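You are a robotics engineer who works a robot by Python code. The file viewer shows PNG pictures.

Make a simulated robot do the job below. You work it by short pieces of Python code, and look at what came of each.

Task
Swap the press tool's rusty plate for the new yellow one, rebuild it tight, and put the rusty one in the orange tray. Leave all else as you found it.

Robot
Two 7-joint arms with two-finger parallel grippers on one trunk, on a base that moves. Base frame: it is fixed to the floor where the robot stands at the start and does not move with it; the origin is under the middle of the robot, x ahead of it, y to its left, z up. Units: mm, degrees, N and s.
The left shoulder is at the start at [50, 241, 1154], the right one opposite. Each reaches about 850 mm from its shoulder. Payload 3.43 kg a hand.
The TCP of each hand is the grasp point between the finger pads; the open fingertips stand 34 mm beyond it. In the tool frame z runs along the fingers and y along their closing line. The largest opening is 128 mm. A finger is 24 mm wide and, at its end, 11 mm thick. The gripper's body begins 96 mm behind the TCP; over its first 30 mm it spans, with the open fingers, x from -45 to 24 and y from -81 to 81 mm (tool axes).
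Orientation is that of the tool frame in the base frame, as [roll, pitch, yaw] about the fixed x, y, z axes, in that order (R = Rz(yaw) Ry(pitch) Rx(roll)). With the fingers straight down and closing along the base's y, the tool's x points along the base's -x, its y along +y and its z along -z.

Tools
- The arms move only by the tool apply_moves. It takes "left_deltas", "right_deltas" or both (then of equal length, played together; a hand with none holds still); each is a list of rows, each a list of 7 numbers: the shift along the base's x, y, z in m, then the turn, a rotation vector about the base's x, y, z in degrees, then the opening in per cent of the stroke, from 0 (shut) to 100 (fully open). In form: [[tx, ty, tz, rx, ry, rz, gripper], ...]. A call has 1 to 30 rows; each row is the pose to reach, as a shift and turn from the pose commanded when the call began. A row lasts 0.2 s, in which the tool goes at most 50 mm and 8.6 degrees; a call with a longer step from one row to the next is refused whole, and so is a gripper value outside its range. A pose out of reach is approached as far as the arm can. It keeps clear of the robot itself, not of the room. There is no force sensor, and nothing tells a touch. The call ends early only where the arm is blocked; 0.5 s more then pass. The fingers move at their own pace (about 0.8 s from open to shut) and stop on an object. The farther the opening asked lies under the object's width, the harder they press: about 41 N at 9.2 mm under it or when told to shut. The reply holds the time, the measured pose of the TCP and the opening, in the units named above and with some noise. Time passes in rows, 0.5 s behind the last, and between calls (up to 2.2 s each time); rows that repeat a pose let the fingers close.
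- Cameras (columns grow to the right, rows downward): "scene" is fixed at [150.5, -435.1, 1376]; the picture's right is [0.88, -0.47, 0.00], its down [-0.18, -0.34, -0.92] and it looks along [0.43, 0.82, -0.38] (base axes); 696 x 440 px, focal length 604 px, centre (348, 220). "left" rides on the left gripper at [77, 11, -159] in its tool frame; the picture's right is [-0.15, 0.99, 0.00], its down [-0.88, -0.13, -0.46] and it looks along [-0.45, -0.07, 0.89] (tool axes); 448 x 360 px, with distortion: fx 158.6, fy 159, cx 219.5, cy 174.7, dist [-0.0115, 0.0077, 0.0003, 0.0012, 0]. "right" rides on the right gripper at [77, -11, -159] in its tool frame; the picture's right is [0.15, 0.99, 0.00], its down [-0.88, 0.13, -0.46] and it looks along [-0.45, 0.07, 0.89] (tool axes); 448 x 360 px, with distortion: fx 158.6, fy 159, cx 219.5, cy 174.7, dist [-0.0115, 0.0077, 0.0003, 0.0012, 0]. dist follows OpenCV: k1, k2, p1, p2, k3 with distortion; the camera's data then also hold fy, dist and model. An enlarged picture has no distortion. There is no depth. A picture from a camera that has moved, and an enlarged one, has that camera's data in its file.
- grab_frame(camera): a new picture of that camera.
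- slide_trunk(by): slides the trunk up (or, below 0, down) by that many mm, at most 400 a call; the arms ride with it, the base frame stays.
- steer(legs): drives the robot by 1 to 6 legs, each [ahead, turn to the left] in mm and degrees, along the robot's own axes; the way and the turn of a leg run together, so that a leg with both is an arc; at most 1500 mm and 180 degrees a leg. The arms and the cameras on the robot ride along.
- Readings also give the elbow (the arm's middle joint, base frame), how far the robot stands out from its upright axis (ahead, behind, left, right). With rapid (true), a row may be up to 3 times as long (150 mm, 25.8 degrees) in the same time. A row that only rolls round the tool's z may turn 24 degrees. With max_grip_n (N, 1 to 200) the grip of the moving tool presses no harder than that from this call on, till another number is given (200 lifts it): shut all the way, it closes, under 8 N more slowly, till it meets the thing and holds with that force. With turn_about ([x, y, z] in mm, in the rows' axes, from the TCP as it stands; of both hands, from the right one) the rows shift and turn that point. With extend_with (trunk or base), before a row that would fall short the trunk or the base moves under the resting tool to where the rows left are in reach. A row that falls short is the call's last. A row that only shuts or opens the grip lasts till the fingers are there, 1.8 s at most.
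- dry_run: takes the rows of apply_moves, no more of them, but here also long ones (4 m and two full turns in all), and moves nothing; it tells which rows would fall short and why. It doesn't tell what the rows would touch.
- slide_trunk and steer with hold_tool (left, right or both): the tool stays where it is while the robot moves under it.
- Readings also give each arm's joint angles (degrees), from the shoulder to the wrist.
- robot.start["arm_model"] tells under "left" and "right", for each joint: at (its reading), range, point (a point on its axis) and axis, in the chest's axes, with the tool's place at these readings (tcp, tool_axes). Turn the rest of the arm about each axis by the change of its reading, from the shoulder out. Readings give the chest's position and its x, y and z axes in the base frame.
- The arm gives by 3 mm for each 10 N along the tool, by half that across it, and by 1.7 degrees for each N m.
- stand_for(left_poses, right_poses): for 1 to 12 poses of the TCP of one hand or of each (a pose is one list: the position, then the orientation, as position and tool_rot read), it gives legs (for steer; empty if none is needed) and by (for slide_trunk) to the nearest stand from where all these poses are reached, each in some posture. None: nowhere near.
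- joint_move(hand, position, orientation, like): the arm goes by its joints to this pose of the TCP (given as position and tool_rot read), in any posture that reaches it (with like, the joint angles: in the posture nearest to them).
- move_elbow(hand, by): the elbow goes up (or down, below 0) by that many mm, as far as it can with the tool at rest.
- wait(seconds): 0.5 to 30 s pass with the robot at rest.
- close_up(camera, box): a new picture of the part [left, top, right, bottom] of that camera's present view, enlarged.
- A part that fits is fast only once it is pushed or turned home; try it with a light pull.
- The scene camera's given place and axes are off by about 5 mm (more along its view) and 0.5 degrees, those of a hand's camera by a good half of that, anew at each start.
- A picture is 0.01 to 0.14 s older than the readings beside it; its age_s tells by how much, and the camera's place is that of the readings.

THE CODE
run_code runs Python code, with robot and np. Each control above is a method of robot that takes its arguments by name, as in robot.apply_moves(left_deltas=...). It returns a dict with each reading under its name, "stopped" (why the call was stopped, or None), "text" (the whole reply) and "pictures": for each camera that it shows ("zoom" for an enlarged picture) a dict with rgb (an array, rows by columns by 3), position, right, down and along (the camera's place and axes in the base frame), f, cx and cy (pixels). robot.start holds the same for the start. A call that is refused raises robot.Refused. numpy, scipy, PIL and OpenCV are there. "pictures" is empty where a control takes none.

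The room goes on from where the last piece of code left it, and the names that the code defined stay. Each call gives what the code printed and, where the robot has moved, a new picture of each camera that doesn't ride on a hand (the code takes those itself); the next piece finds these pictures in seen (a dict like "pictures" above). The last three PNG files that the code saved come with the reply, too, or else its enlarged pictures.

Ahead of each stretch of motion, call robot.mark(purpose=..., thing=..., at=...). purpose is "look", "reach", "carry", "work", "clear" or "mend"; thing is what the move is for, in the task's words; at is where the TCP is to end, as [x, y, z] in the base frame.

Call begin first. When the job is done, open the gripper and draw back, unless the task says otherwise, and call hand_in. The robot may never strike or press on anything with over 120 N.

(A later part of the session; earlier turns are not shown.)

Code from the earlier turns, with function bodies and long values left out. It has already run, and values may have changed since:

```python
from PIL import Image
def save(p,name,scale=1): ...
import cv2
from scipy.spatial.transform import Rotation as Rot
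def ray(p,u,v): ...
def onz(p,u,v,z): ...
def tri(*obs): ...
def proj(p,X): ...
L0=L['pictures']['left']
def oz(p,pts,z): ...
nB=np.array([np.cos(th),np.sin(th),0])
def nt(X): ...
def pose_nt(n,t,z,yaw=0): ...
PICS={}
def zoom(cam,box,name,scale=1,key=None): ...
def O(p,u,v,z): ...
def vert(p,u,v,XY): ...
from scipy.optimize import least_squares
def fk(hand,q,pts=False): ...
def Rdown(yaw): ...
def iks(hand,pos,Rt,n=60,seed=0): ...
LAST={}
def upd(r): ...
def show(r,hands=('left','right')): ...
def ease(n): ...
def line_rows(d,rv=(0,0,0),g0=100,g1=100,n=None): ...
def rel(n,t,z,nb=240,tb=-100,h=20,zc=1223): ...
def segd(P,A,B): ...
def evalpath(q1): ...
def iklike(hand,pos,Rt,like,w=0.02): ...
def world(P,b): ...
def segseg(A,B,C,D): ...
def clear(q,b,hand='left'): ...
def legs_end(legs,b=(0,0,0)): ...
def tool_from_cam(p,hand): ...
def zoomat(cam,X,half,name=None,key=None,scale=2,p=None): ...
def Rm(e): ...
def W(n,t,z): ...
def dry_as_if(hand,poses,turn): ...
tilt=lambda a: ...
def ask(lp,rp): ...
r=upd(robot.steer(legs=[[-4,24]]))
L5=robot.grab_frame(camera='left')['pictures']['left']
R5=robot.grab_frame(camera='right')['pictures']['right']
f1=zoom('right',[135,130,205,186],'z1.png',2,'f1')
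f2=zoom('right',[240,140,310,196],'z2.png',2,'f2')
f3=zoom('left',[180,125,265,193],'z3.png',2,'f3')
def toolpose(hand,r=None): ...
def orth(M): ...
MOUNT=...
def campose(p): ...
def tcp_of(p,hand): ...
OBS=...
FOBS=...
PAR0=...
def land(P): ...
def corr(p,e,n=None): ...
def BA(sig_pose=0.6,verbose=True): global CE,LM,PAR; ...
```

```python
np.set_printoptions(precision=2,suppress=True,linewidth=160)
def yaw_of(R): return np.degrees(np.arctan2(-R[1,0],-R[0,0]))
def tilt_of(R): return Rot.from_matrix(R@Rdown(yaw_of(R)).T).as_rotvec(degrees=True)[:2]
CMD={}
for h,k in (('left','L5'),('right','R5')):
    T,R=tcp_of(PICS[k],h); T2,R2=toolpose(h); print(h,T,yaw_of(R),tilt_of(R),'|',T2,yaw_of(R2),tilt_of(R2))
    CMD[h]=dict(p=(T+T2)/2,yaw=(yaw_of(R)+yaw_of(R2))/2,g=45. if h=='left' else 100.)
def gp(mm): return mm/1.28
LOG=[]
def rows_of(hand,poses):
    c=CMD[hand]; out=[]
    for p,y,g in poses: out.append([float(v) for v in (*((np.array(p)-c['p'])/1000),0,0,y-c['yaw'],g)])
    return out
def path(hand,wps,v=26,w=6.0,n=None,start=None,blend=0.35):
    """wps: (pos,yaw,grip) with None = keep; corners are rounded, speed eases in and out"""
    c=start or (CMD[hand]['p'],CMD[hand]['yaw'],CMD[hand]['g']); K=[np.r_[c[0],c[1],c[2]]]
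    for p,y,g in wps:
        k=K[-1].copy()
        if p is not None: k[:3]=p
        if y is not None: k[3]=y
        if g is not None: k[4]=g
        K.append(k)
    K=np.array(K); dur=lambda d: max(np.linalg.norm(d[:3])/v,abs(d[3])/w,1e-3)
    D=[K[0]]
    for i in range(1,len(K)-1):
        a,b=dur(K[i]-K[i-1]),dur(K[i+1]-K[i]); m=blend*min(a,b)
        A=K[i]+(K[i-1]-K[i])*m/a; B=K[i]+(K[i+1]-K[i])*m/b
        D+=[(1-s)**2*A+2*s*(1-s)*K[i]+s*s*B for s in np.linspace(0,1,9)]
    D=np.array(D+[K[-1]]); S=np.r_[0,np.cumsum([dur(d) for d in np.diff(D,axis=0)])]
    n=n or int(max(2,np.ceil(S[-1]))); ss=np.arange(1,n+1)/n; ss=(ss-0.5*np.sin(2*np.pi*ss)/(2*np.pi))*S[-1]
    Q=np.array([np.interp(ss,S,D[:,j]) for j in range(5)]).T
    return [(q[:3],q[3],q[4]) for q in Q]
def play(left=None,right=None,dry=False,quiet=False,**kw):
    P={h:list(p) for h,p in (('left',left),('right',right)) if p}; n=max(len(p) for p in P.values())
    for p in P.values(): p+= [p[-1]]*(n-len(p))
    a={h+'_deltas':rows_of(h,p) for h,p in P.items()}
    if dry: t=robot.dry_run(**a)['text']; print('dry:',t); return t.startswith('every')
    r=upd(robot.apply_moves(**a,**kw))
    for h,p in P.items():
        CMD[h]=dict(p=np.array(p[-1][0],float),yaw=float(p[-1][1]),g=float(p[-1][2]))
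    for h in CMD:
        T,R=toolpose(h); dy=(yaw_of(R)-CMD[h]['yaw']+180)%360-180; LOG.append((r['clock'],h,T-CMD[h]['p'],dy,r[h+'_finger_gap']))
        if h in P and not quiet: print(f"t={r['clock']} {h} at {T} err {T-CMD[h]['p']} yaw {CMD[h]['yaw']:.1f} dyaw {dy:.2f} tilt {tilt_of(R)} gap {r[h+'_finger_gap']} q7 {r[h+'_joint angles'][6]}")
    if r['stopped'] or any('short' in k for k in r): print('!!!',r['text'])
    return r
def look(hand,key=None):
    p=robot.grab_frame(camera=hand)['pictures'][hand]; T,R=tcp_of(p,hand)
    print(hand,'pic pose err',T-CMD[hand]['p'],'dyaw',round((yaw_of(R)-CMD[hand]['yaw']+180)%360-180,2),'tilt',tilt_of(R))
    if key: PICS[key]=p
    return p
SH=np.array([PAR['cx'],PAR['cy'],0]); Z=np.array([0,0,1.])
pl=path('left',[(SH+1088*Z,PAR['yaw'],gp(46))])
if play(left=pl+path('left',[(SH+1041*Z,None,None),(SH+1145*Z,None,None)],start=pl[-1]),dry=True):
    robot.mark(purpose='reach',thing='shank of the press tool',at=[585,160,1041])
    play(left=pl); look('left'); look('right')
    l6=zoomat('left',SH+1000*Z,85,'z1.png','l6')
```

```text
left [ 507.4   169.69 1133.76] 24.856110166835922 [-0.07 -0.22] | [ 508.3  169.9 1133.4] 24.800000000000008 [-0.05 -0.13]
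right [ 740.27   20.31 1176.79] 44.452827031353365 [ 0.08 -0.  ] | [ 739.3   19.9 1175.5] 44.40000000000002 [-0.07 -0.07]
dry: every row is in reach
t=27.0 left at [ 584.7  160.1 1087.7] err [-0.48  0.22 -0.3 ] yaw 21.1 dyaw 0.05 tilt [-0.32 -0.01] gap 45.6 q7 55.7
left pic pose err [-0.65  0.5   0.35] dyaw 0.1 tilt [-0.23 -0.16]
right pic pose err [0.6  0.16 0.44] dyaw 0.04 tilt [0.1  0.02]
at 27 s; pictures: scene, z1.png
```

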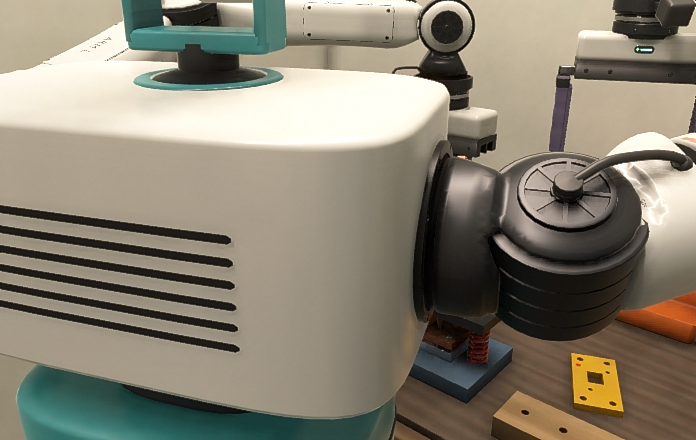

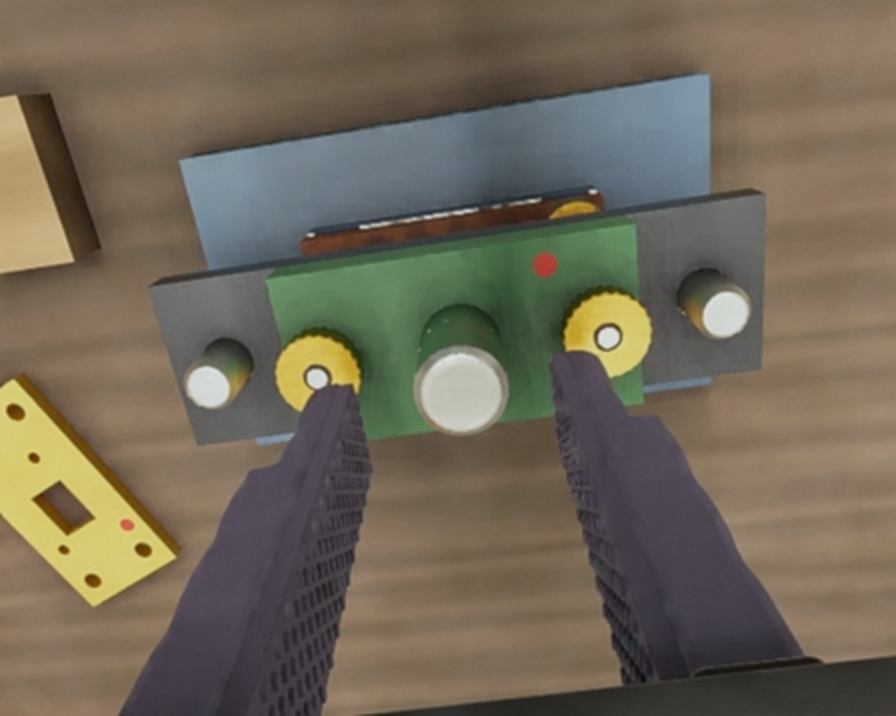

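```python
OBS['l6']=('left',dict(bFR=(179,160),bFL=(710,73),bKR=(257,445),bKL=(711,385),kFR=(149,288),kFL=(767,195),kKL=(762,370),kKR=(198,446),gFR=(267,279),gFL=(637,221),gKL=(644,403),pR=(207,387),pL=(727,313),nR=(317,378),nL=(609,338),sh=(461,394),gd=(545,264),yd=(127,524),yA=(143,549),yB=(93,580),yC=(15,411),yKL=(94,607)))
FOBS+=[('l6','left',-1,45.6,(352,386),None),('l6','left',1,45.6,(549,354),None)]
BA()
def C(p,cam): return corr(p,CE[cam])
def in_tool(key,hand,uv,ztool):
    p=PICS[key]; T,R=tcp_of(p,hand); o,d=ray(C(p,hand),uv[0]/2,uv[1]/2); o=R.T@(o-T); d=R.T@d; return o+d*(ztool-o[2])/d[2]
T,R=tcp_of(l6,'left'); print('shank in tool',in_tool('l6','left',(461,394),T[2]-PAR['zs']))
r6=zoomat('right',SH+1060*Z,75,'z1.png','r6')
f4=zoomat('scene',CMD['right']['p']+np.array([-50,50,0]),70,'z2.png','f4')
```

```text
cost 89.93525747694372 424
{'cx': (585.05, 0.49), 'cy': (160.14, 0.39), 'yaw': (21.08, 0.08), 'zm': (879.88, 1.34), 'zb': (901.86, 1.32), 'bw': (59.69, 0.13), 'bl': (99.99, 0.16), 'zk': (976.05, 1.26), 'kw': (27.59, 0.1), 'kl': (97.02, 0.15), 'zg': (992.16, 1.25), 'gw': (27.61, 0.09), 'gl': (55.0, 0.1), 'zp': (1001.06, 1.25), 'pl': (78.24, 0.14), 'zn': (1007.18, 1.25), 'nl': (43.05, 0.11), 'zs': (1037.06, 1.24), 'gdx': (-19.93, 0.1), 'gdy': (28.15, 0.11), 'zr': (932.14, 1.3), 'zd': (933.2, 1.31), 'zst': (947.38, 1.32), 'hx': (17.01, 0.07), 'hy': (43.14, 0.12), 'yx': (733.57, 0.63), 'yy': (-4.65, 0.5), 'yyaw': (-44.95, 0.12), 'yt': (10.11, 0.25), 'hw': (11.67, 0.17), 'rec': (0.58, 0.27), 'ztip': (34.04, 0.49), 'pw': (27.95, 0.08), 'plen': (55.13, 0.16)}
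scene [-4.63, 0.49, 6.17, 0.52, -0.1, -0.06]
left [-0.62, 1.1, 6.08, -0.12, -0.36, -0.18]
right [-1.91, -0.15, -6.78, 0.07, 0.01, 0.31]
lA [-0.5, 0.21, 0.2, 0.03, 0.01, 0.0]
rA [-0.05, 0.34, 0.22, 0.02, -0.01, 0.01]
r1 [0.46, -0.14, 0.41, 0.01, -0.02, -0.0]
l3 [-0.57, 0.07, -0.27, -0.0, 0.02, 0.02]
l4 [-0.13, 0.2, -0.31, -0.01, -0.02, 0.03]
r4 [0.29, 0.82, 0.51, 0.05, 0.01, -0.01]
l5 [0.07, -0.11, 0.6, -0.02, 0.0, -0.07]
r5 [0.11, -0.74, -0.83, -0.07, -0.03, -0.0]
l6 [0.33, -0.79, -0.68, -0.01, 0.0, -0.0]
s1 {'gKR': [1.0, -3.0]}
s4 {}
lA {}
rA {}
r1 {}
l3 {'kFR': [3.3, 0.3]}
l4 {}
r4 {'kFR': [0.8, 2.9]}
l5 {}
r5 {}
l6 {'gFL': [-0.5, 3.1]}
f1 {}
f2 {}
f3 {}
shank in tool [-0.75  0.65 51.28]
at 27 s; pictures: z1.png, z2.png
```

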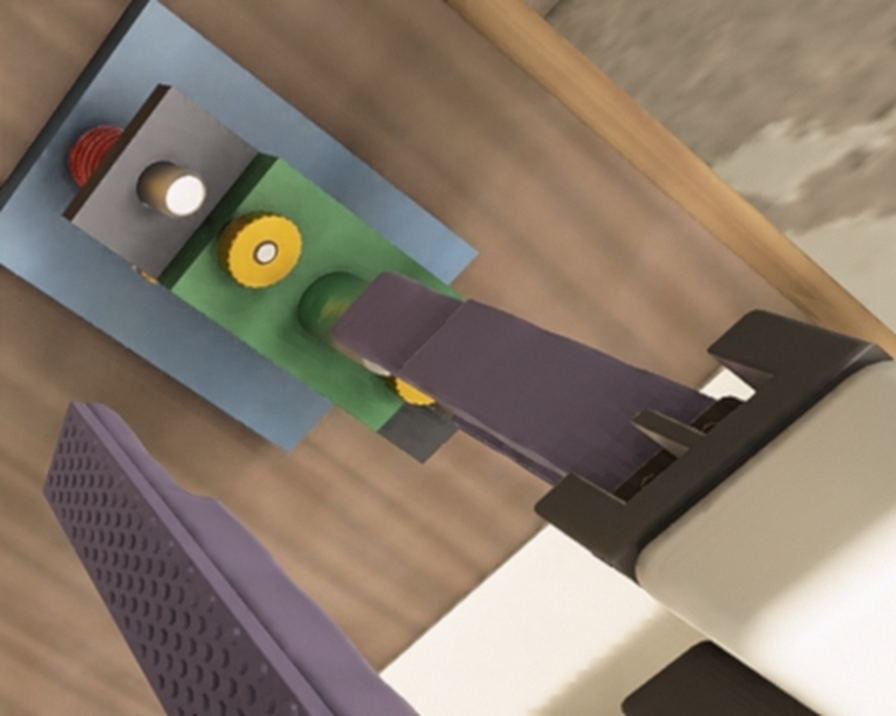

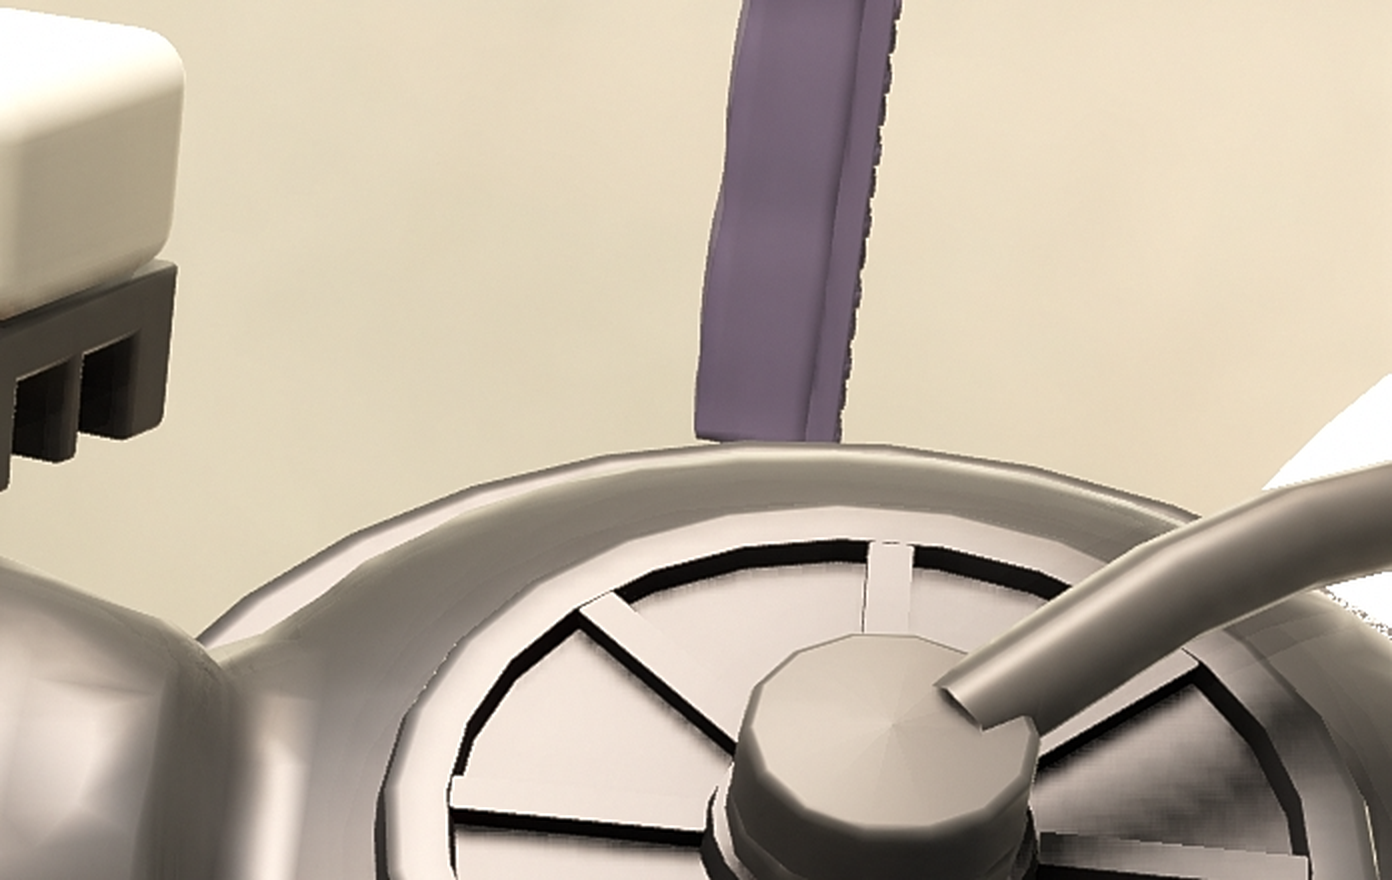

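```python
nT=np.array([np.cos(np.radians(PAR['yaw'])),np.sin(np.radians(PAR['yaw'])),0]); tT=np.array([-nT[1],nT[0],0])
G=CMD['left']['p']+0.7*nT+0.6*tT; G[2]=1042
pl=path('left',[(G,None,gp(38))],v=16); pl+=[(G,pl[-1][1],0)]
robot.mark(purpose='reach',thing='shank of the press tool',at=[float(v) for v in G])
play(left=pl); look('left'); look('right')
GRASP_L=dict(CMD['left'])
l7=zoomat('left',SH+990*Z,95,'z1.png','l7'); r7=zoomat('right',SH+990*Z,60,'z2.png','r7')
```

```text
t=28.7 left at [ 584.8  159.8 1042.2] err [-0.82 -0.89  0.2 ] yaw 21.1 dyaw 0.05 tilt [-0.32 -0.01] gap 24.5 q7 56.7
left pic pose err [-0.53 -1.01  0.83] dyaw 0.13 tilt [-0.25 -0.08]
right pic pose err [0.42 0.25 0.44] dyaw 0.04 tilt [0.09 0.01]
at 29 s; pictures: scene, z1.png, z2.png
```

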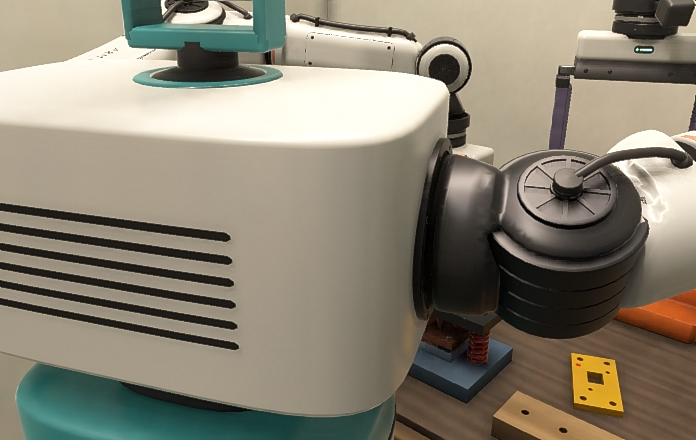

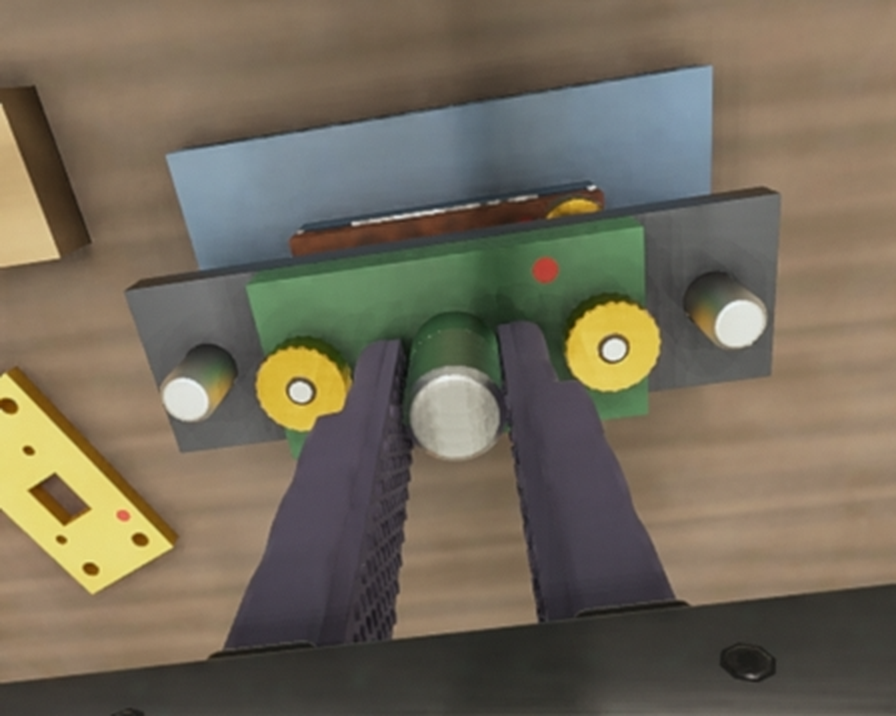

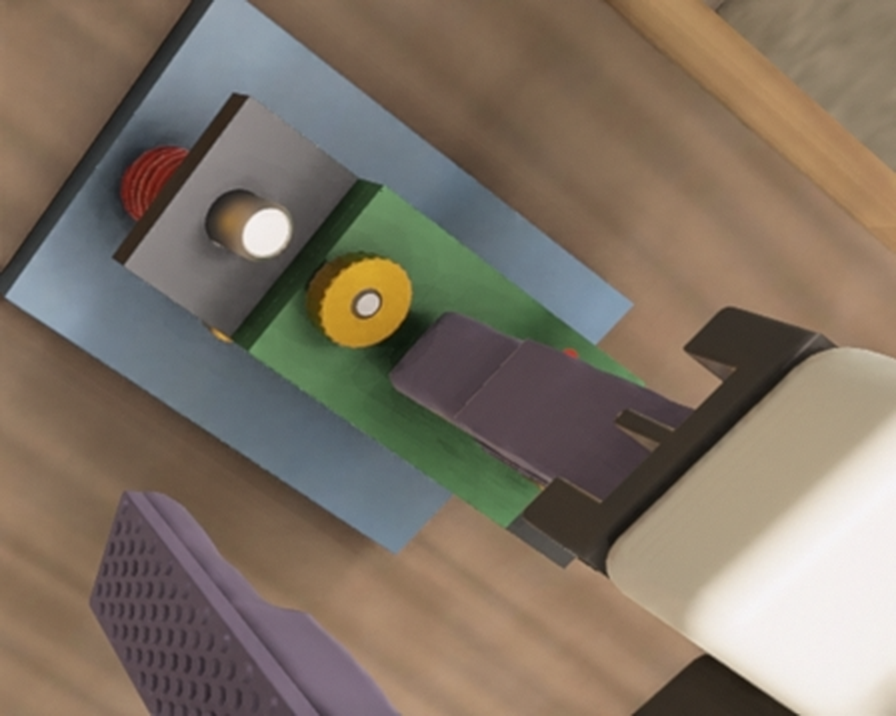

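```python
G=GRASP_L['p']-1.0*tT; GRASP_L['p']=G.copy()
robot.mark(purpose='carry',thing='top of the press tool',at=[float(G[0]),float(G[1]),1145])
pl=[(G+1*Z,GRASP_L['yaw'],0)]; pl+=path('left',[(G+28*Z,None,None)],v=7,start=pl[-1])
play(left=pl); look('left')
l8=zoomat('left',SH+1010*Z,95,'z1.png','l8'); r8=zoomat('right',SH+990*Z,60,'z2.png','r8')
```

```text
t=30.9 left at [ 586.   159.  1070.8] err [ 0.02 -0.76  0.8 ] yaw 21.1 dyaw 0.05 tilt [-0.35  0.08] gap 24.5 q7 56.3
left pic pose err [-0.75  0.13  0.77] dyaw 0.04 tilt [-0.17  0.06]
at 31 s; pictures: scene, z1.png, z2.png
```

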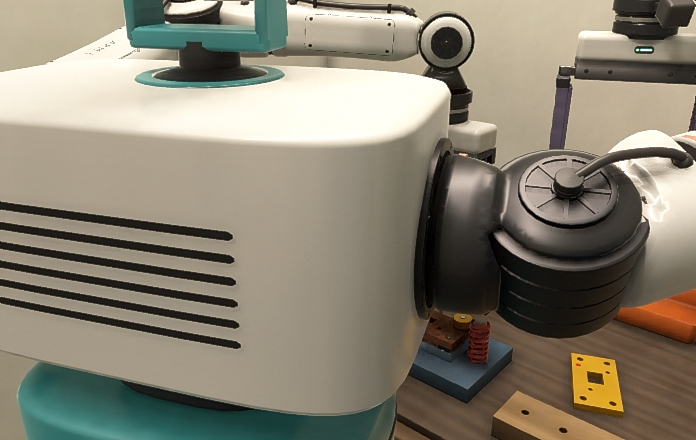

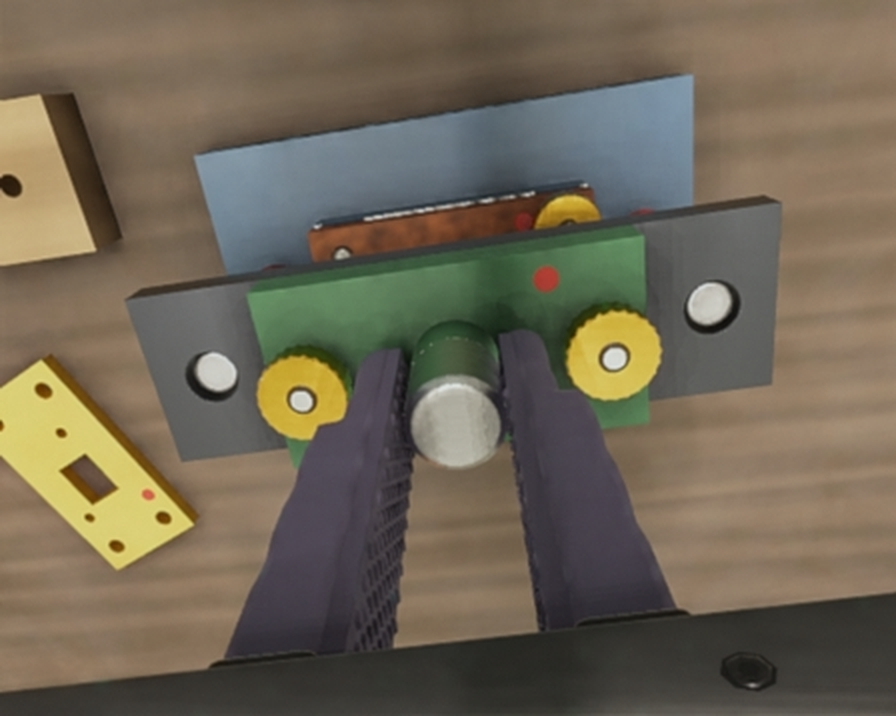

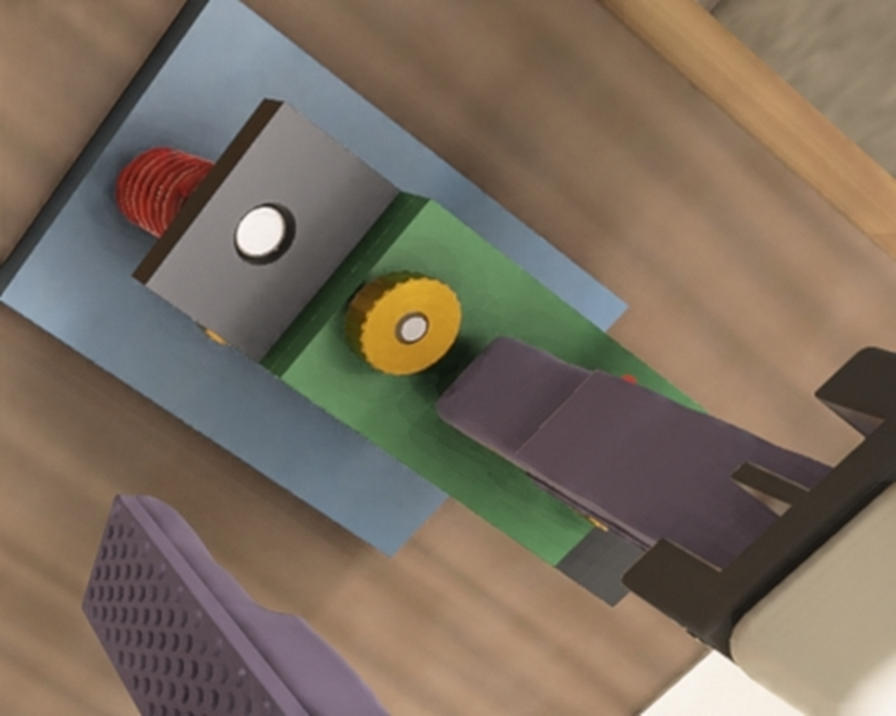

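```python
np.set_printoptions(precision=1,suppress=True,linewidth=160)
Sc=C(PICS['S1'],'scene'); L5c=C(PICS['L5'],'left'); L0c=C(L0,'left')
g0=tri((Sc,273,295),(L5c,640/2,262/2)); print('gusset tip',nt(g0[0]),g0[1])
o,d=ray(Sc,243,168); s=(nt(g0[0])[0]-o@nB)/(d@nB); print('gusset apex',nt(o+s*d))
print('top corner',nt(tri((Sc,207,148),(L0c,686/2,241/2))[0]))
def TF(x,y,z): return SH+x*nT+y*tT+z*Z
SH=np.array([PAR['cx'],PAR['cy'],0]); NA=TF(-17,43.1,0); NB=TF(17,-43.1,0); print(nt(NA),nt(NB))
PARK=W(505,152,1145)
pl=path('left',[(GRASP_L['p']+103*Z,None,None),(PARK,PAR['yaw']-25,None)],v=22,blend=0.3)
for p in pl: print(nt(p[0]),round(p[1]))
play(left=pl,dry=True)
```

```text
gusset tip [562.9 224.5 886.3] [0.7 0.7]
gusset apex [ 562.9  280.1 1093.1]
top corner [ 481.7  255.4 1146.3]
[586.7 -12.    0. ] [621.5 -97.8   0. ]
[ 604.8  -55.6 1081. ] 21
[ 604.8  -55.6 1093.9] 21
[ 604.8  -55.6 1110.6] 21
[ 604.3  -54.4 1131.7] 21
[ 595.7  -36.6 1144.9] 19
[ 582.9  -10.1 1145. ] 16
[ 569.3   18.3 1145. ] 12
[ 555.7   46.6 1145. ] 9
[ 542.9   73.1 1145. ] 6
[ 531.8   96.3 1145. ] 3
[ 522.6  115.4 1145. ] 0
[ 515.4  130.4 1145. ] -1
[ 509.7  142.1 1145. ] -3
[ 505.  152. 1145.] -4
dry: every row is in reach
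at 31 s; pictures: scene
```

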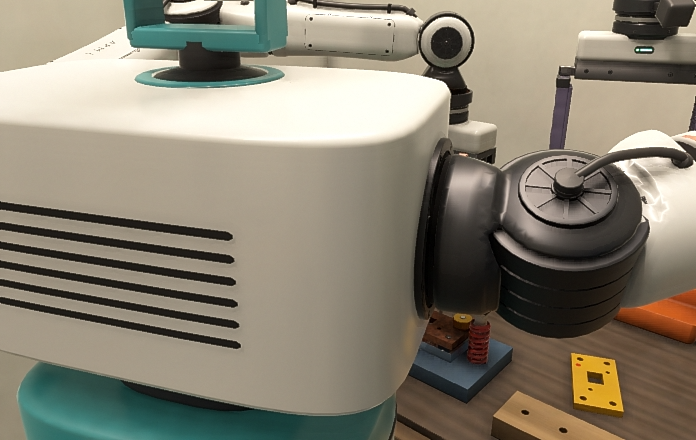

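```python
np.set_printoptions(precision=2,suppress=True,linewidth=160)
PSI=PAR['yaw']+np.degrees(np.arctan2(35.1,17))-180; print(PSI)
c=CMD['right']; pr=[(c['p'],c['yaw'],c['g'])]*6+path('right',[(NA+1050*Z,PSI-44,gp(34))],n=24,w=8)
print(np.abs(np.diff([p[1] for p in pr])).max())
pr=[(c['p'],c['yaw'],c['g'])]*6+path('right',[(NA+1050*Z,PSI,gp(34))],n=24,w=8)
print(np.abs(np.diff([p[1] for p in pr])).max())
ss=np.cumsum(np.r_[0.35,0.7,np.ones(17),0.7,0.35]); ss/=ss[-1]
pr=[(c['p'],c['yaw'],c['g'])]*7+[(c['p']+(NA+1050*Z-c['p'])*s,c['yaw']+(PSI-c['yaw'])*s,100+(gp(34)-100)*s) for s in ss]
print(np.abs(np.diff([p[1] for p in pr])).max())
if play(left=pl,right=pr,dry=True):
    robot.mark(purpose='carry',thing='top of the press tool, aside; right hand to the thumb nut',at=[float(v) for v in PARK])
    r=play(left=pl,right=pr); print(r['text'])
    save(look('left','L9'),'l.png',2); save(look('right','R9'),'r.png',2)
    r9=zoomat('right',TF(0,0,940),75,'z1.png','r9')
```

```text
-94.7660815529563
11.406083519179646
8.666518917169718
7.287565186839444
dry: every row is in reach
t=37.9 left at [ 420.   319.  1146.3] err [ 0.21 -0.23  1.3 ] yaw -3.9 dyaw 0.32 tilt [-0.7  -0.06] gap 24.5 q7 23.7
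t=37.9 right at [ 554.4  194.2 1049.6] err [ 0.71 -0.05 -0.4 ] yaw -94.8 dyaw 0.27 tilt [-0.49  0.14] gap 33.9 q7 33.7
clock: 37.9
left_position: [420.0, 319.0, 1146.3]
left_tool_rot: [-179.3, 0.1, 176.4]
left_finger_gap: 24.5
left_joint angles: [113.3, 33.6, -88.9, 103.7, 112.7, -98.4, 23.7]
left_elbow: [150.1, 440.7, 1330.2]
right_position: [554.4, 194.2, 1049.6]
right_tool_rot: [-179.9, 0.5, 85.5]
right_finger_gap: 33.9
right_joint angles: [115.6, 22.5, -108.4, 103.2, -68.3, 77.8, 33.7]
right_elbow: [680.2, -70.9, 1342.0]
left joints allow a turn about the tool's z of: [200.0, -180.0]
right joints allow a turn about the tool's z of: [160.0, -210.0]
trunk travel left (down, up): [-394.0, 7.0]
robot x, y, heading: [216.7, -51.4, 44.7]
stands out: [488.0, 280.0, 454.0, 404.0]
chest position: [214.5, -50.0, 1223.1]
chest axes: [[0.7126, 0.7016, -0.0015], [-0.7016, 0.7126, -0.0004], [0.0007, 0.0013, 1.0]]
left pic pose err [ 0.79 -0.08  0.84] dyaw 0.14 tilt [-0.54 -0.06]
right pic pose err [-0.91 -0.23  0.91] dyaw 0.11 tilt [-0.38  0.05]
at 38 s; pictures: scene, l.png, r.png, z1.png
```

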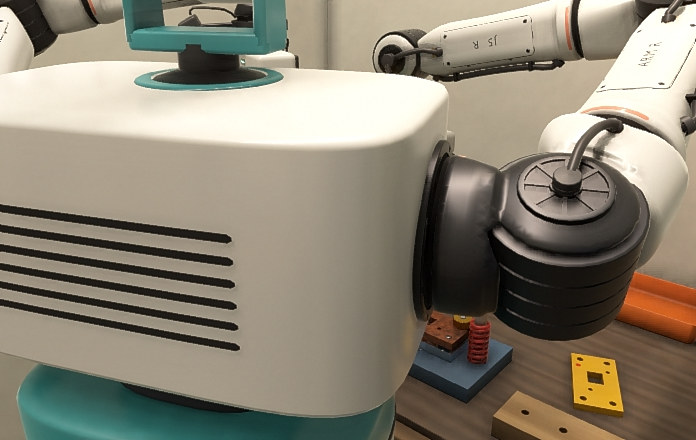

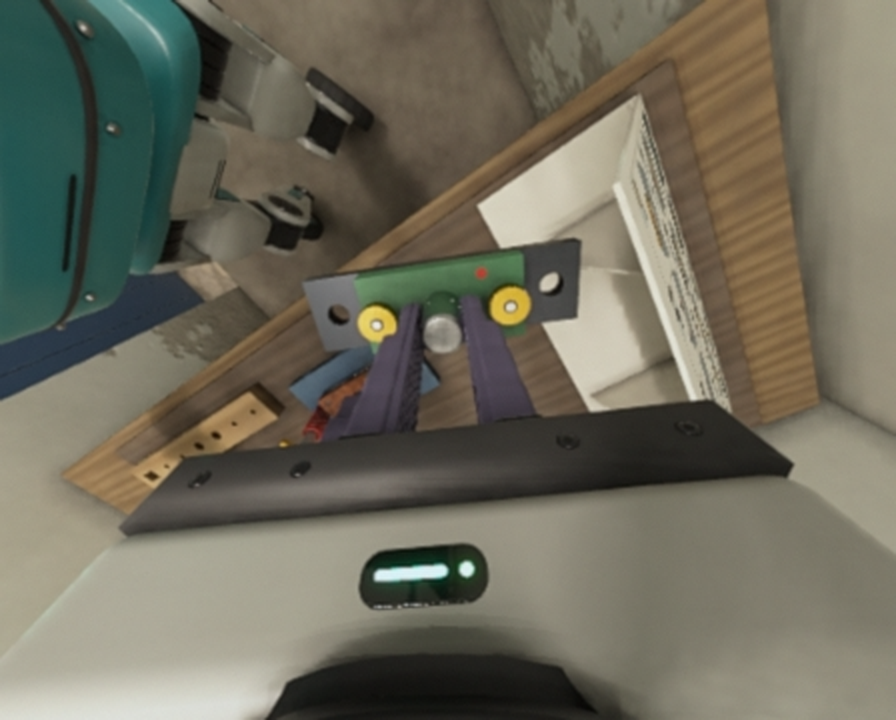

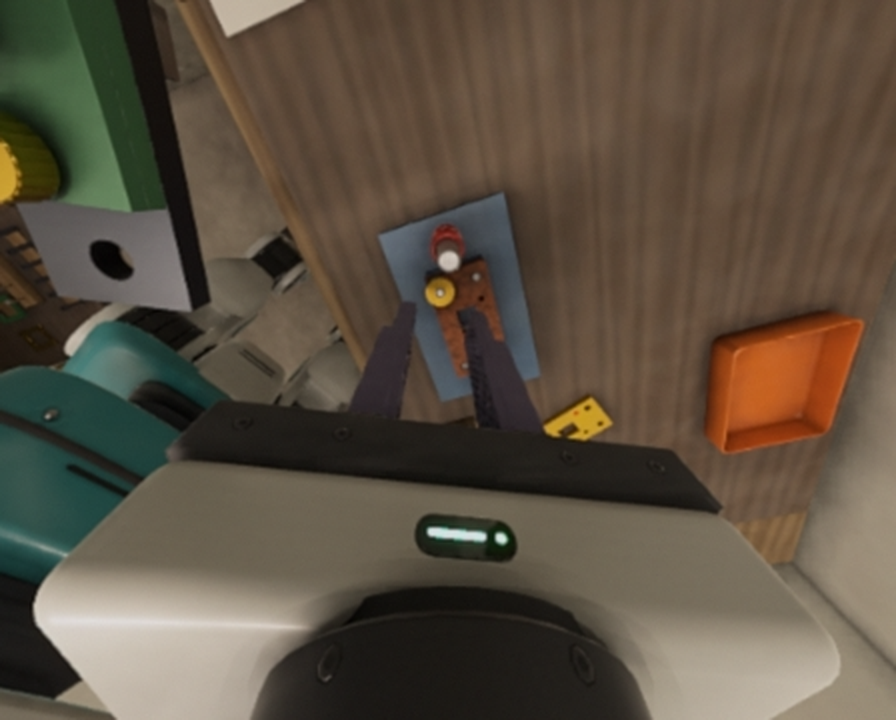

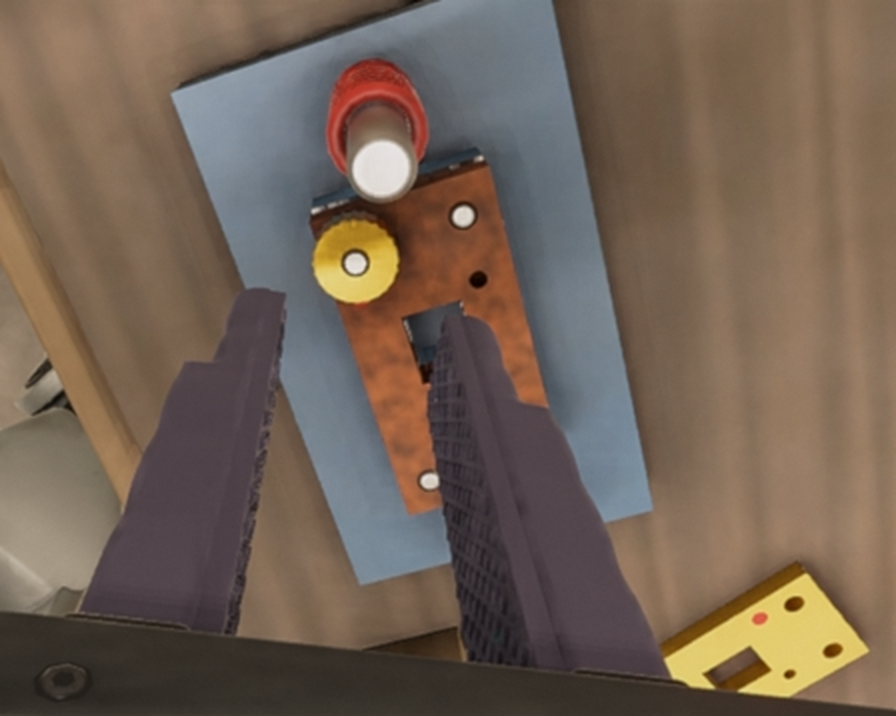

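```python
cz=[zoom('left',b,None) for b in ([285,40,360,100],[295,90,370,150],[310,145,385,205])]
save(cz[1],'z1.png',2)
L9c=C(PICS['L9'],'left')
A=tri((Sc,207,148),(L9c,617/2,183/2))[0]; B=tri((Sc,168,278),(L9c,641/2,96/2))[0]; print(nt(A),nt(B))
def rectify(pics,cam,O_,U,V,nu,nv):
    uu,vv=np.meshgrid(np.linspace(0,1,nu),np.linspace(0,1,nv)); X=O_+uu[...,None]*U+vv[...,None]*V
    out=np.zeros((nv,nu,3),np.uint8)
    for p in pics:
        m=proj(C(p,cam),X.reshape(-1,3)).reshape(nv,nu,2).astype(np.float32)-0.5
        im=cv2.remap(p['rgb'],m[...,0],m[...,1],cv2.INTER_CUBIC); H,W_=p['rgb'].shape[:2]
        ok=(m[...,0]>1)&(m[...,0]<W_-2)&(m[...,1]>1)&(m[...,1]<H-2); out[ok]=im[ok]
    return out
im=rectify(cz,'left',A+430*nT,-430*nT,(B-A),1290,930); Image.fromarray(im).save('z2.png')
```

```text
[ 481.77  254.51 1146.53] [483.3  406.84 885.28]
at 38 s; pictures: z1.png, z2.png
```

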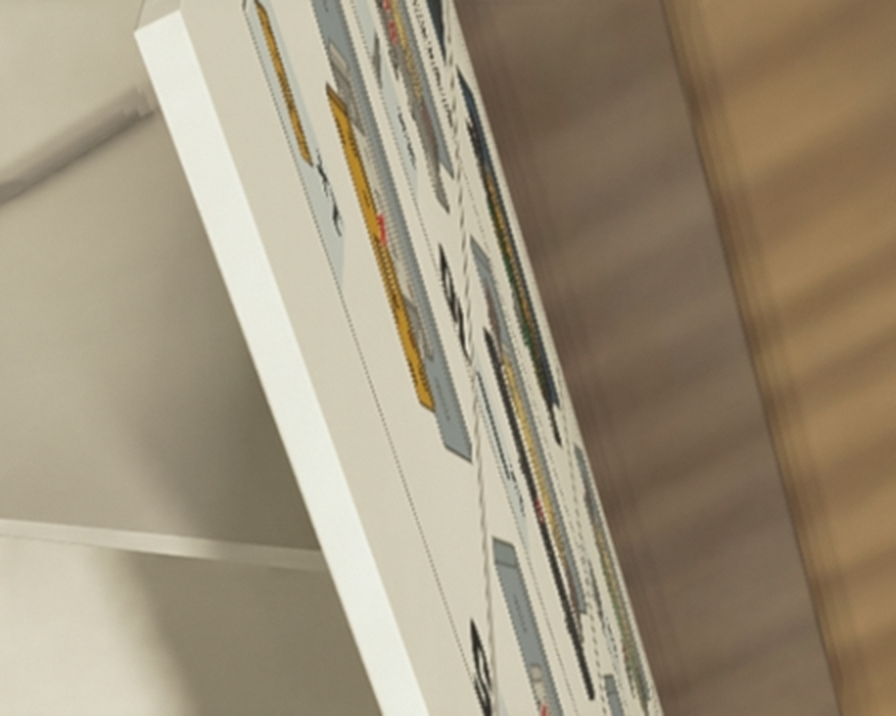

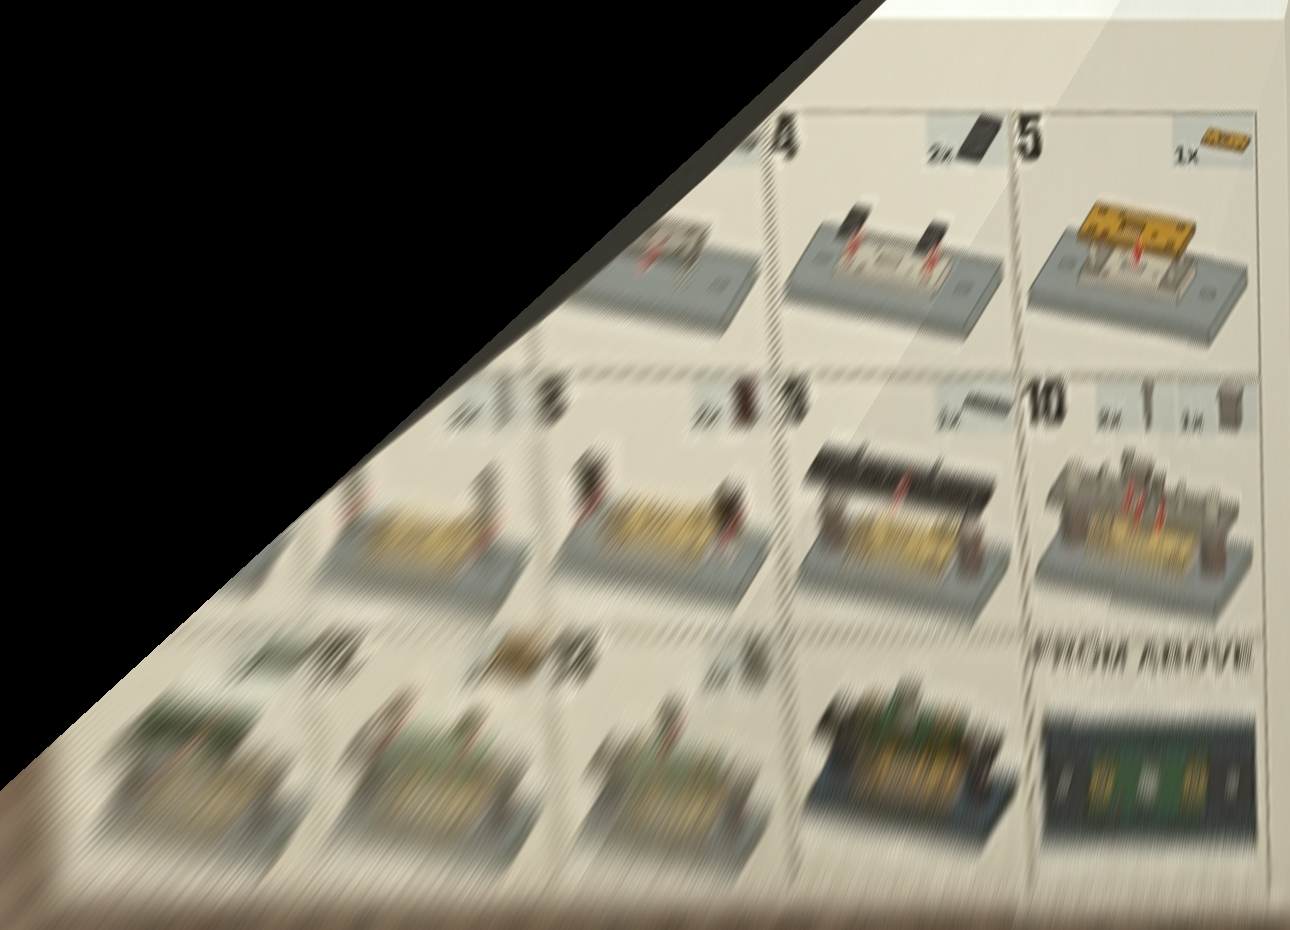

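```python
OBS['r9']=('right',dict(bFL=(172,94),bFR=(360,585),bKR=(652,511),pL=(382,167),stA=(356,263),dw2=(463,216),dw=(429,481),rKL=(491,165),rFR=(409,514),yFL=(806,572),yKL=(869,648),yA=(794,604),yB=(833,650),yd=(760,619)))
OBS['l7']=('left',dict(bFR=(166,155),bFL=(712,66),kFR=(126,292),kFL=(780,192),kKL=(772,375),kKR=(179,452),gFR=(248,283),gFL=(643,226),gKL=(647,414),pR=(187,398),pL=(740,321),nR=(300,391),nL=(614,348),sh=(455,417),gd=(545,270),yd=(123,515),yA=(139,539),yB=(91,569),yKL=(93,594)))
FOBS+=[('r9','right',-1,33.9,(286,293),None),('r9','right',1,33.9,(447,316),None),('l7','left',-1,24.5,(403,341),None),('l7','left',1,24.5,(499,325),None)]
BA()
T,R=tcp_of(r9,'right'); print('studA from r9',onz(C(r9,'right'),356/2,263/2,PAR['zst']),LM['stA'],'hand axis',T+R[:,2]*102)
T,R=tcp_of(l7,'left'); print('shank in left tool',in_tool('l7','left',(455,417),T[2]-PAR['zs']),T)
sp=zoom('scene',[420,300,516,372],'z1.png',2,'sp')
ra=zoomat('right',NA+940*Z,38,'z2.png','ra')
```

```text
cost 115.22245477771014 510
{'cx': (584.47, 0.37), 'cy': (159.74, 0.31), 'yaw': (21.08, 0.07), 'zm': (881.17, 1.09), 'zb': (903.18, 1.06), 'bw': (59.65, 0.12), 'bl': (99.91, 0.15), 'zk': (977.27, 1.02), 'kw': (27.59, 0.09), 'kl': (96.95, 0.14), 'zg': (993.32, 1.01), 'gw': (27.63, 0.09), 'gl': (54.91, 0.1), 'zp': (1002.19, 1.02), 'pl': (78.17, 0.13), 'zn': (1008.35, 1.01), 'nl': (43.03, 0.1), 'zs': (1038.24, 1.01), 'gdx': (-19.89, 0.09), 'gdy': (28.1, 0.1), 'zr': (933.34, 1.05), 'zd': (934.4, 1.05), 'zst': (948.6, 1.07), 'hx': (17.0, 0.06), 'hy': (43.08, 0.11), 'yx': (732.89, 0.48), 'yy': (-4.96, 0.42), 'yyaw': (-44.94, 0.11), 'yt': (10.14, 0.24), 'hw': (11.68, 0.16), 'rec': (0.8, 0.22), 'ztip': (34.06, 0.49), 'pw': (27.94, 0.08), 'plen': (55.07, 0.14)}
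scene [-4.94, -0.5, 5.77, 0.5, -0.09, -0.07]
left [-0.76, 1.24, 5.11, -0.12, -0.35, -0.15]
right [-1.9, 0.0, -7.56, 0.11, 0.02, 0.31]
lA [-0.56, -0.09, 0.24, 0.01, 0.01, -0.0]
rA [0.05, 0.32, 0.27, 0.02, -0.01, 0.0]
r1 [0.53, -0.08, 0.54, 0.01, -0.03, -0.0]
l3 [-0.7, -0.13, -0.36, -0.01, 0.02, 0.02]
l4 [-0.32, 0.01, -0.31, -0.02, -0.01, 0.04]
r4 [0.16, 0.93, 0.6, 0.06, 0.01, -0.01]
l5 [-0.09, -0.24, 0.61, -0.03, 0.0, -0.07]
r5 [-0.14, -0.69, -0.67, -0.06, -0.02, 0.01]
l6 [0.11, -0.99, -0.61, -0.02, 0.0, 0.01]
r9 [0.59, 0.29, -0.27, 0.03, -0.0, -0.0]
l7 [0.38, 0.56, -0.08, 0.04, 0.01, -0.02]
s1 {'gKR': [0.9, -3.0]}
s4 {}
lA {}
rA {}
r1 {}
l3 {'kFR': [3.3, 0.5]}
l4 {}
r4 {'kFR': [0.9, 2.8]}
l5 {}
r5 {'gFL': [0.6, -2.6]}
l6 {'gFL': [-0.7, 2.9]}
r9 {(1, 1): [-2.5, -2.4]}
l7 {}
f1 {}
f2 {}
f3 {(1, 1): [2.6, 0.3]}
studA from r9 [552.54 193.35 948.6 ] [553.11 193.82 948.6 ] hand axis [552.7  193.34 948.91]
shank in left tool [ 0.79 -0.16  4.6 ] [ 585.1   159.68 1042.83]
at 38 s; pictures: z1.png, z2.png
```

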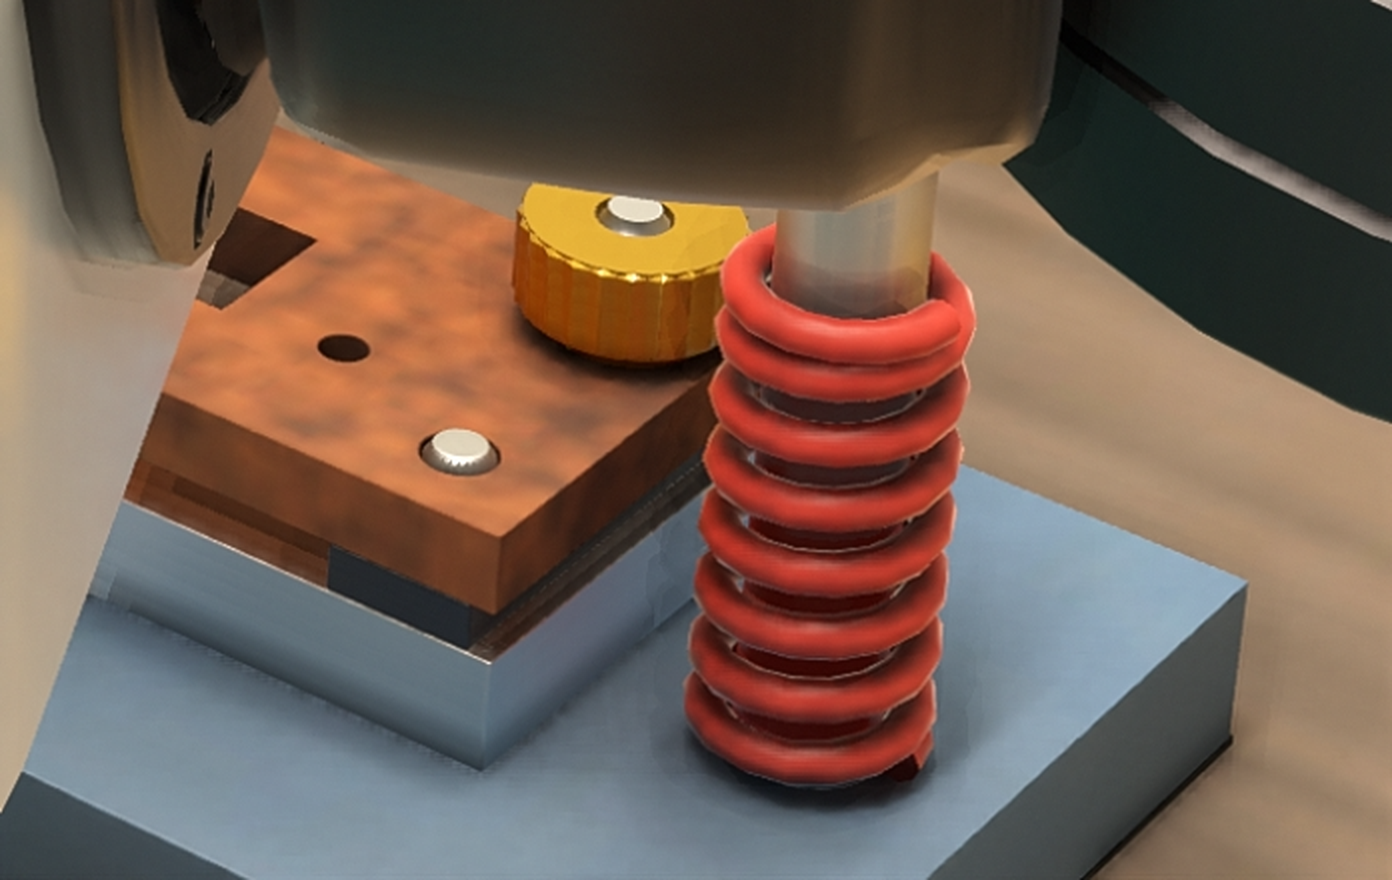

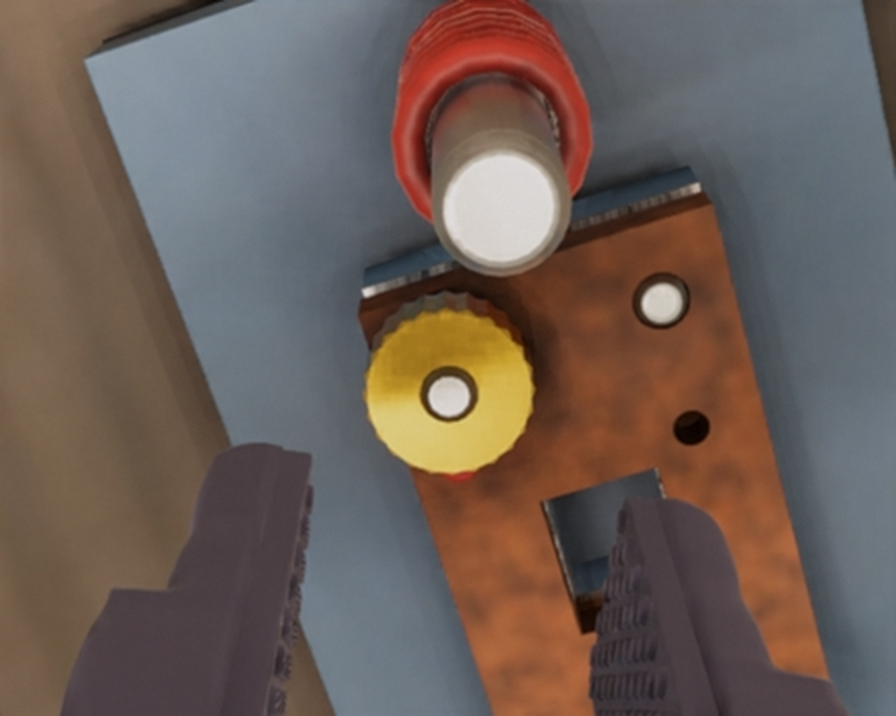

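```python
SH=np.array([PAR['cx'],PAR['cy'],0]); nT=np.array([np.cos(np.radians(PAR['yaw'])),np.sin(np.radians(PAR['yaw'])),0]); tT=np.array([-nT[1],nT[0],0])
NA=TF(-17,43.1,0); NB=TF(17,-43.1,0); PL_=TF(0,78.15,0); PR_=TF(0,-78.15,0)
spc=C(sp,'scene'); rac=C(ra,'right')
print('nutB rim top',vert(spc,517,222,NB),vert(spc,748,226,NB),'bottom',vert(spc,514,303,NB),'stud top',vert(spc,636,208,NB))
print('spring top',vert(spc,722,262,PR_),vert(spc,975,290,PR_))
print('pillar',vert(spc,776,215,PR_),vert(spc,937,215,PR_))
a,b=O(rac,366,392,946.5),O(rac,536,392,946.5); print('nut dia',np.linalg.norm(a-b),(a+b)/2)
a,b=O(rac,394,135,962),O(rac,592,135,962); print('spring dia',np.linalg.norm(a-b),(a+b)/2,PL_)
a,b=O(rac,633,301,933.3),O(rac,691,301,933.3); print('hole dia',np.linalg.norm(a-b))
a,b=O(rac,641,302,934.5),O(rac,682,302,934.5); print('dowel flat',np.linalg.norm(a-b))
a,b=O(rac,421,394,946.5),O(rac,477,394,946.5); print('nut hole',np.linalg.norm(a-b))
a,b=O(rac,429,397,948.6),O(rac,470,397,948.6); print('stud flat',np.linalg.norm(a-b),(a+b)/2)
def on_tool_plane(p,hand,uv,axis,val):
    T,R=tcp_of(p,hand); o,d=ray(C(p,hand),uv[0]/2,uv[1]/2); o=R.T@(o-T); d=R.T@d; return o+d*(val-o[axis])/d[axis]
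for uv in [(311,454),(280,447),(235,447),(205,480),(170,585),(110,591),(62,700)]: print(uv,on_tool_plane(ra,'right',uv,0,11.5))
```

```text
nutB rim top [606.03 133.63 945.07] [625.1  117.54 947.81] bottom [606.29 133.42 934.7 ] stud top [615.92 125.57 948.38]
spring top [602.67  95.42 961.6 ] [622.03  77.98 962.14]
pillar [606.57  92.12 967.99] [618.71  81.16 970.43]
nut dia 25.383569405268094 [552.66 193.16 946.5 ]
spring dia 26.15554679209671 [555.6  233.15 962.  ] [556.36 232.66   0.  ]
hole dia 8.881700379606352
dowel flat 6.253354552199228
nut hole 8.365877150503783
stud flat 6.081961763075689 [552.44 193.03 948.6 ]
(311, 454) [ 11.5  -18.01  33.9 ]
(280, 447) [ 11.5  -21.57  34.84]
(235, 447) [ 11.5  -26.44  32.77]
(205, 480) [ 11.5  -28.47  21.01]
(170, 585) [ 11.5  -28.47  -7.72]
(110, 591) [ 11.5  -33.47 -10.82]
(62, 700) [ 11.5  -33.76 -33.19]
at 38 s; pictures: none, as the robot has not moved
```

```python
PSI=PAR['yaw']+np.degrees(np.arctan2(35.05,17))-180
A0=CMD['right']['p']+np.array([0.1,0.0,0]); A0[2]=969.3; print(A0,NA,PSI)
HS=45.
pr=path('right',[(A0+30*Z,PSI-40,gp(32.5)),(A0,PSI-HS,None)],v=12,w=8,blend=0.45)
for p in pr: print(p[0],round(p[1]-PSI,1))
if play(right=pr,dry=True):
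    robot.mark(purpose='reach',thing='first thumb nut on the rusty plate',at=[float(v) for v in A0])
    play(right=pr); look('right')
    a1=zoomat('right',NA+945*Z,45,'z1.png','a1')
    T,R=tcp_of(a1,'right'); print(2*proj(C(a1,'right'),[T+R[:,2]*(T[2]-948.6),LM['stA']]))
```

```text
[553.79 194.25 969.3 ] [553.1  193.84   0.  ] -94.79201128025389
[ 553.7   194.25 1044.88] -4.0
[ 553.72  194.25 1037.3 ] -10.0
[ 553.74  194.25 1026.24] -18.7
[ 553.77  194.25 1012.73] -29.4
[553.79 194.25 997.44] -38.9
[553.79 194.25 984.34] -42.5
[553.79 194.25 975.37] -44.0
[553.79 194.25 969.3 ] -45.0
dry: every row is in reach
Traceback (most recent call last):
  File "code39", line 9, in <module>
    play(right=pr); look('right')
    ~~~~^^^^^^^^^^
  File "code30", line 39, in play
    r=upd(robot.apply_moves(**a,**kw))
          ~~~~~~~~~~~~~~~~~^^^^^^^^^^
Refused: row 3 steps farther than a row can; nothing moved
at 38 s; pictures: scene
```

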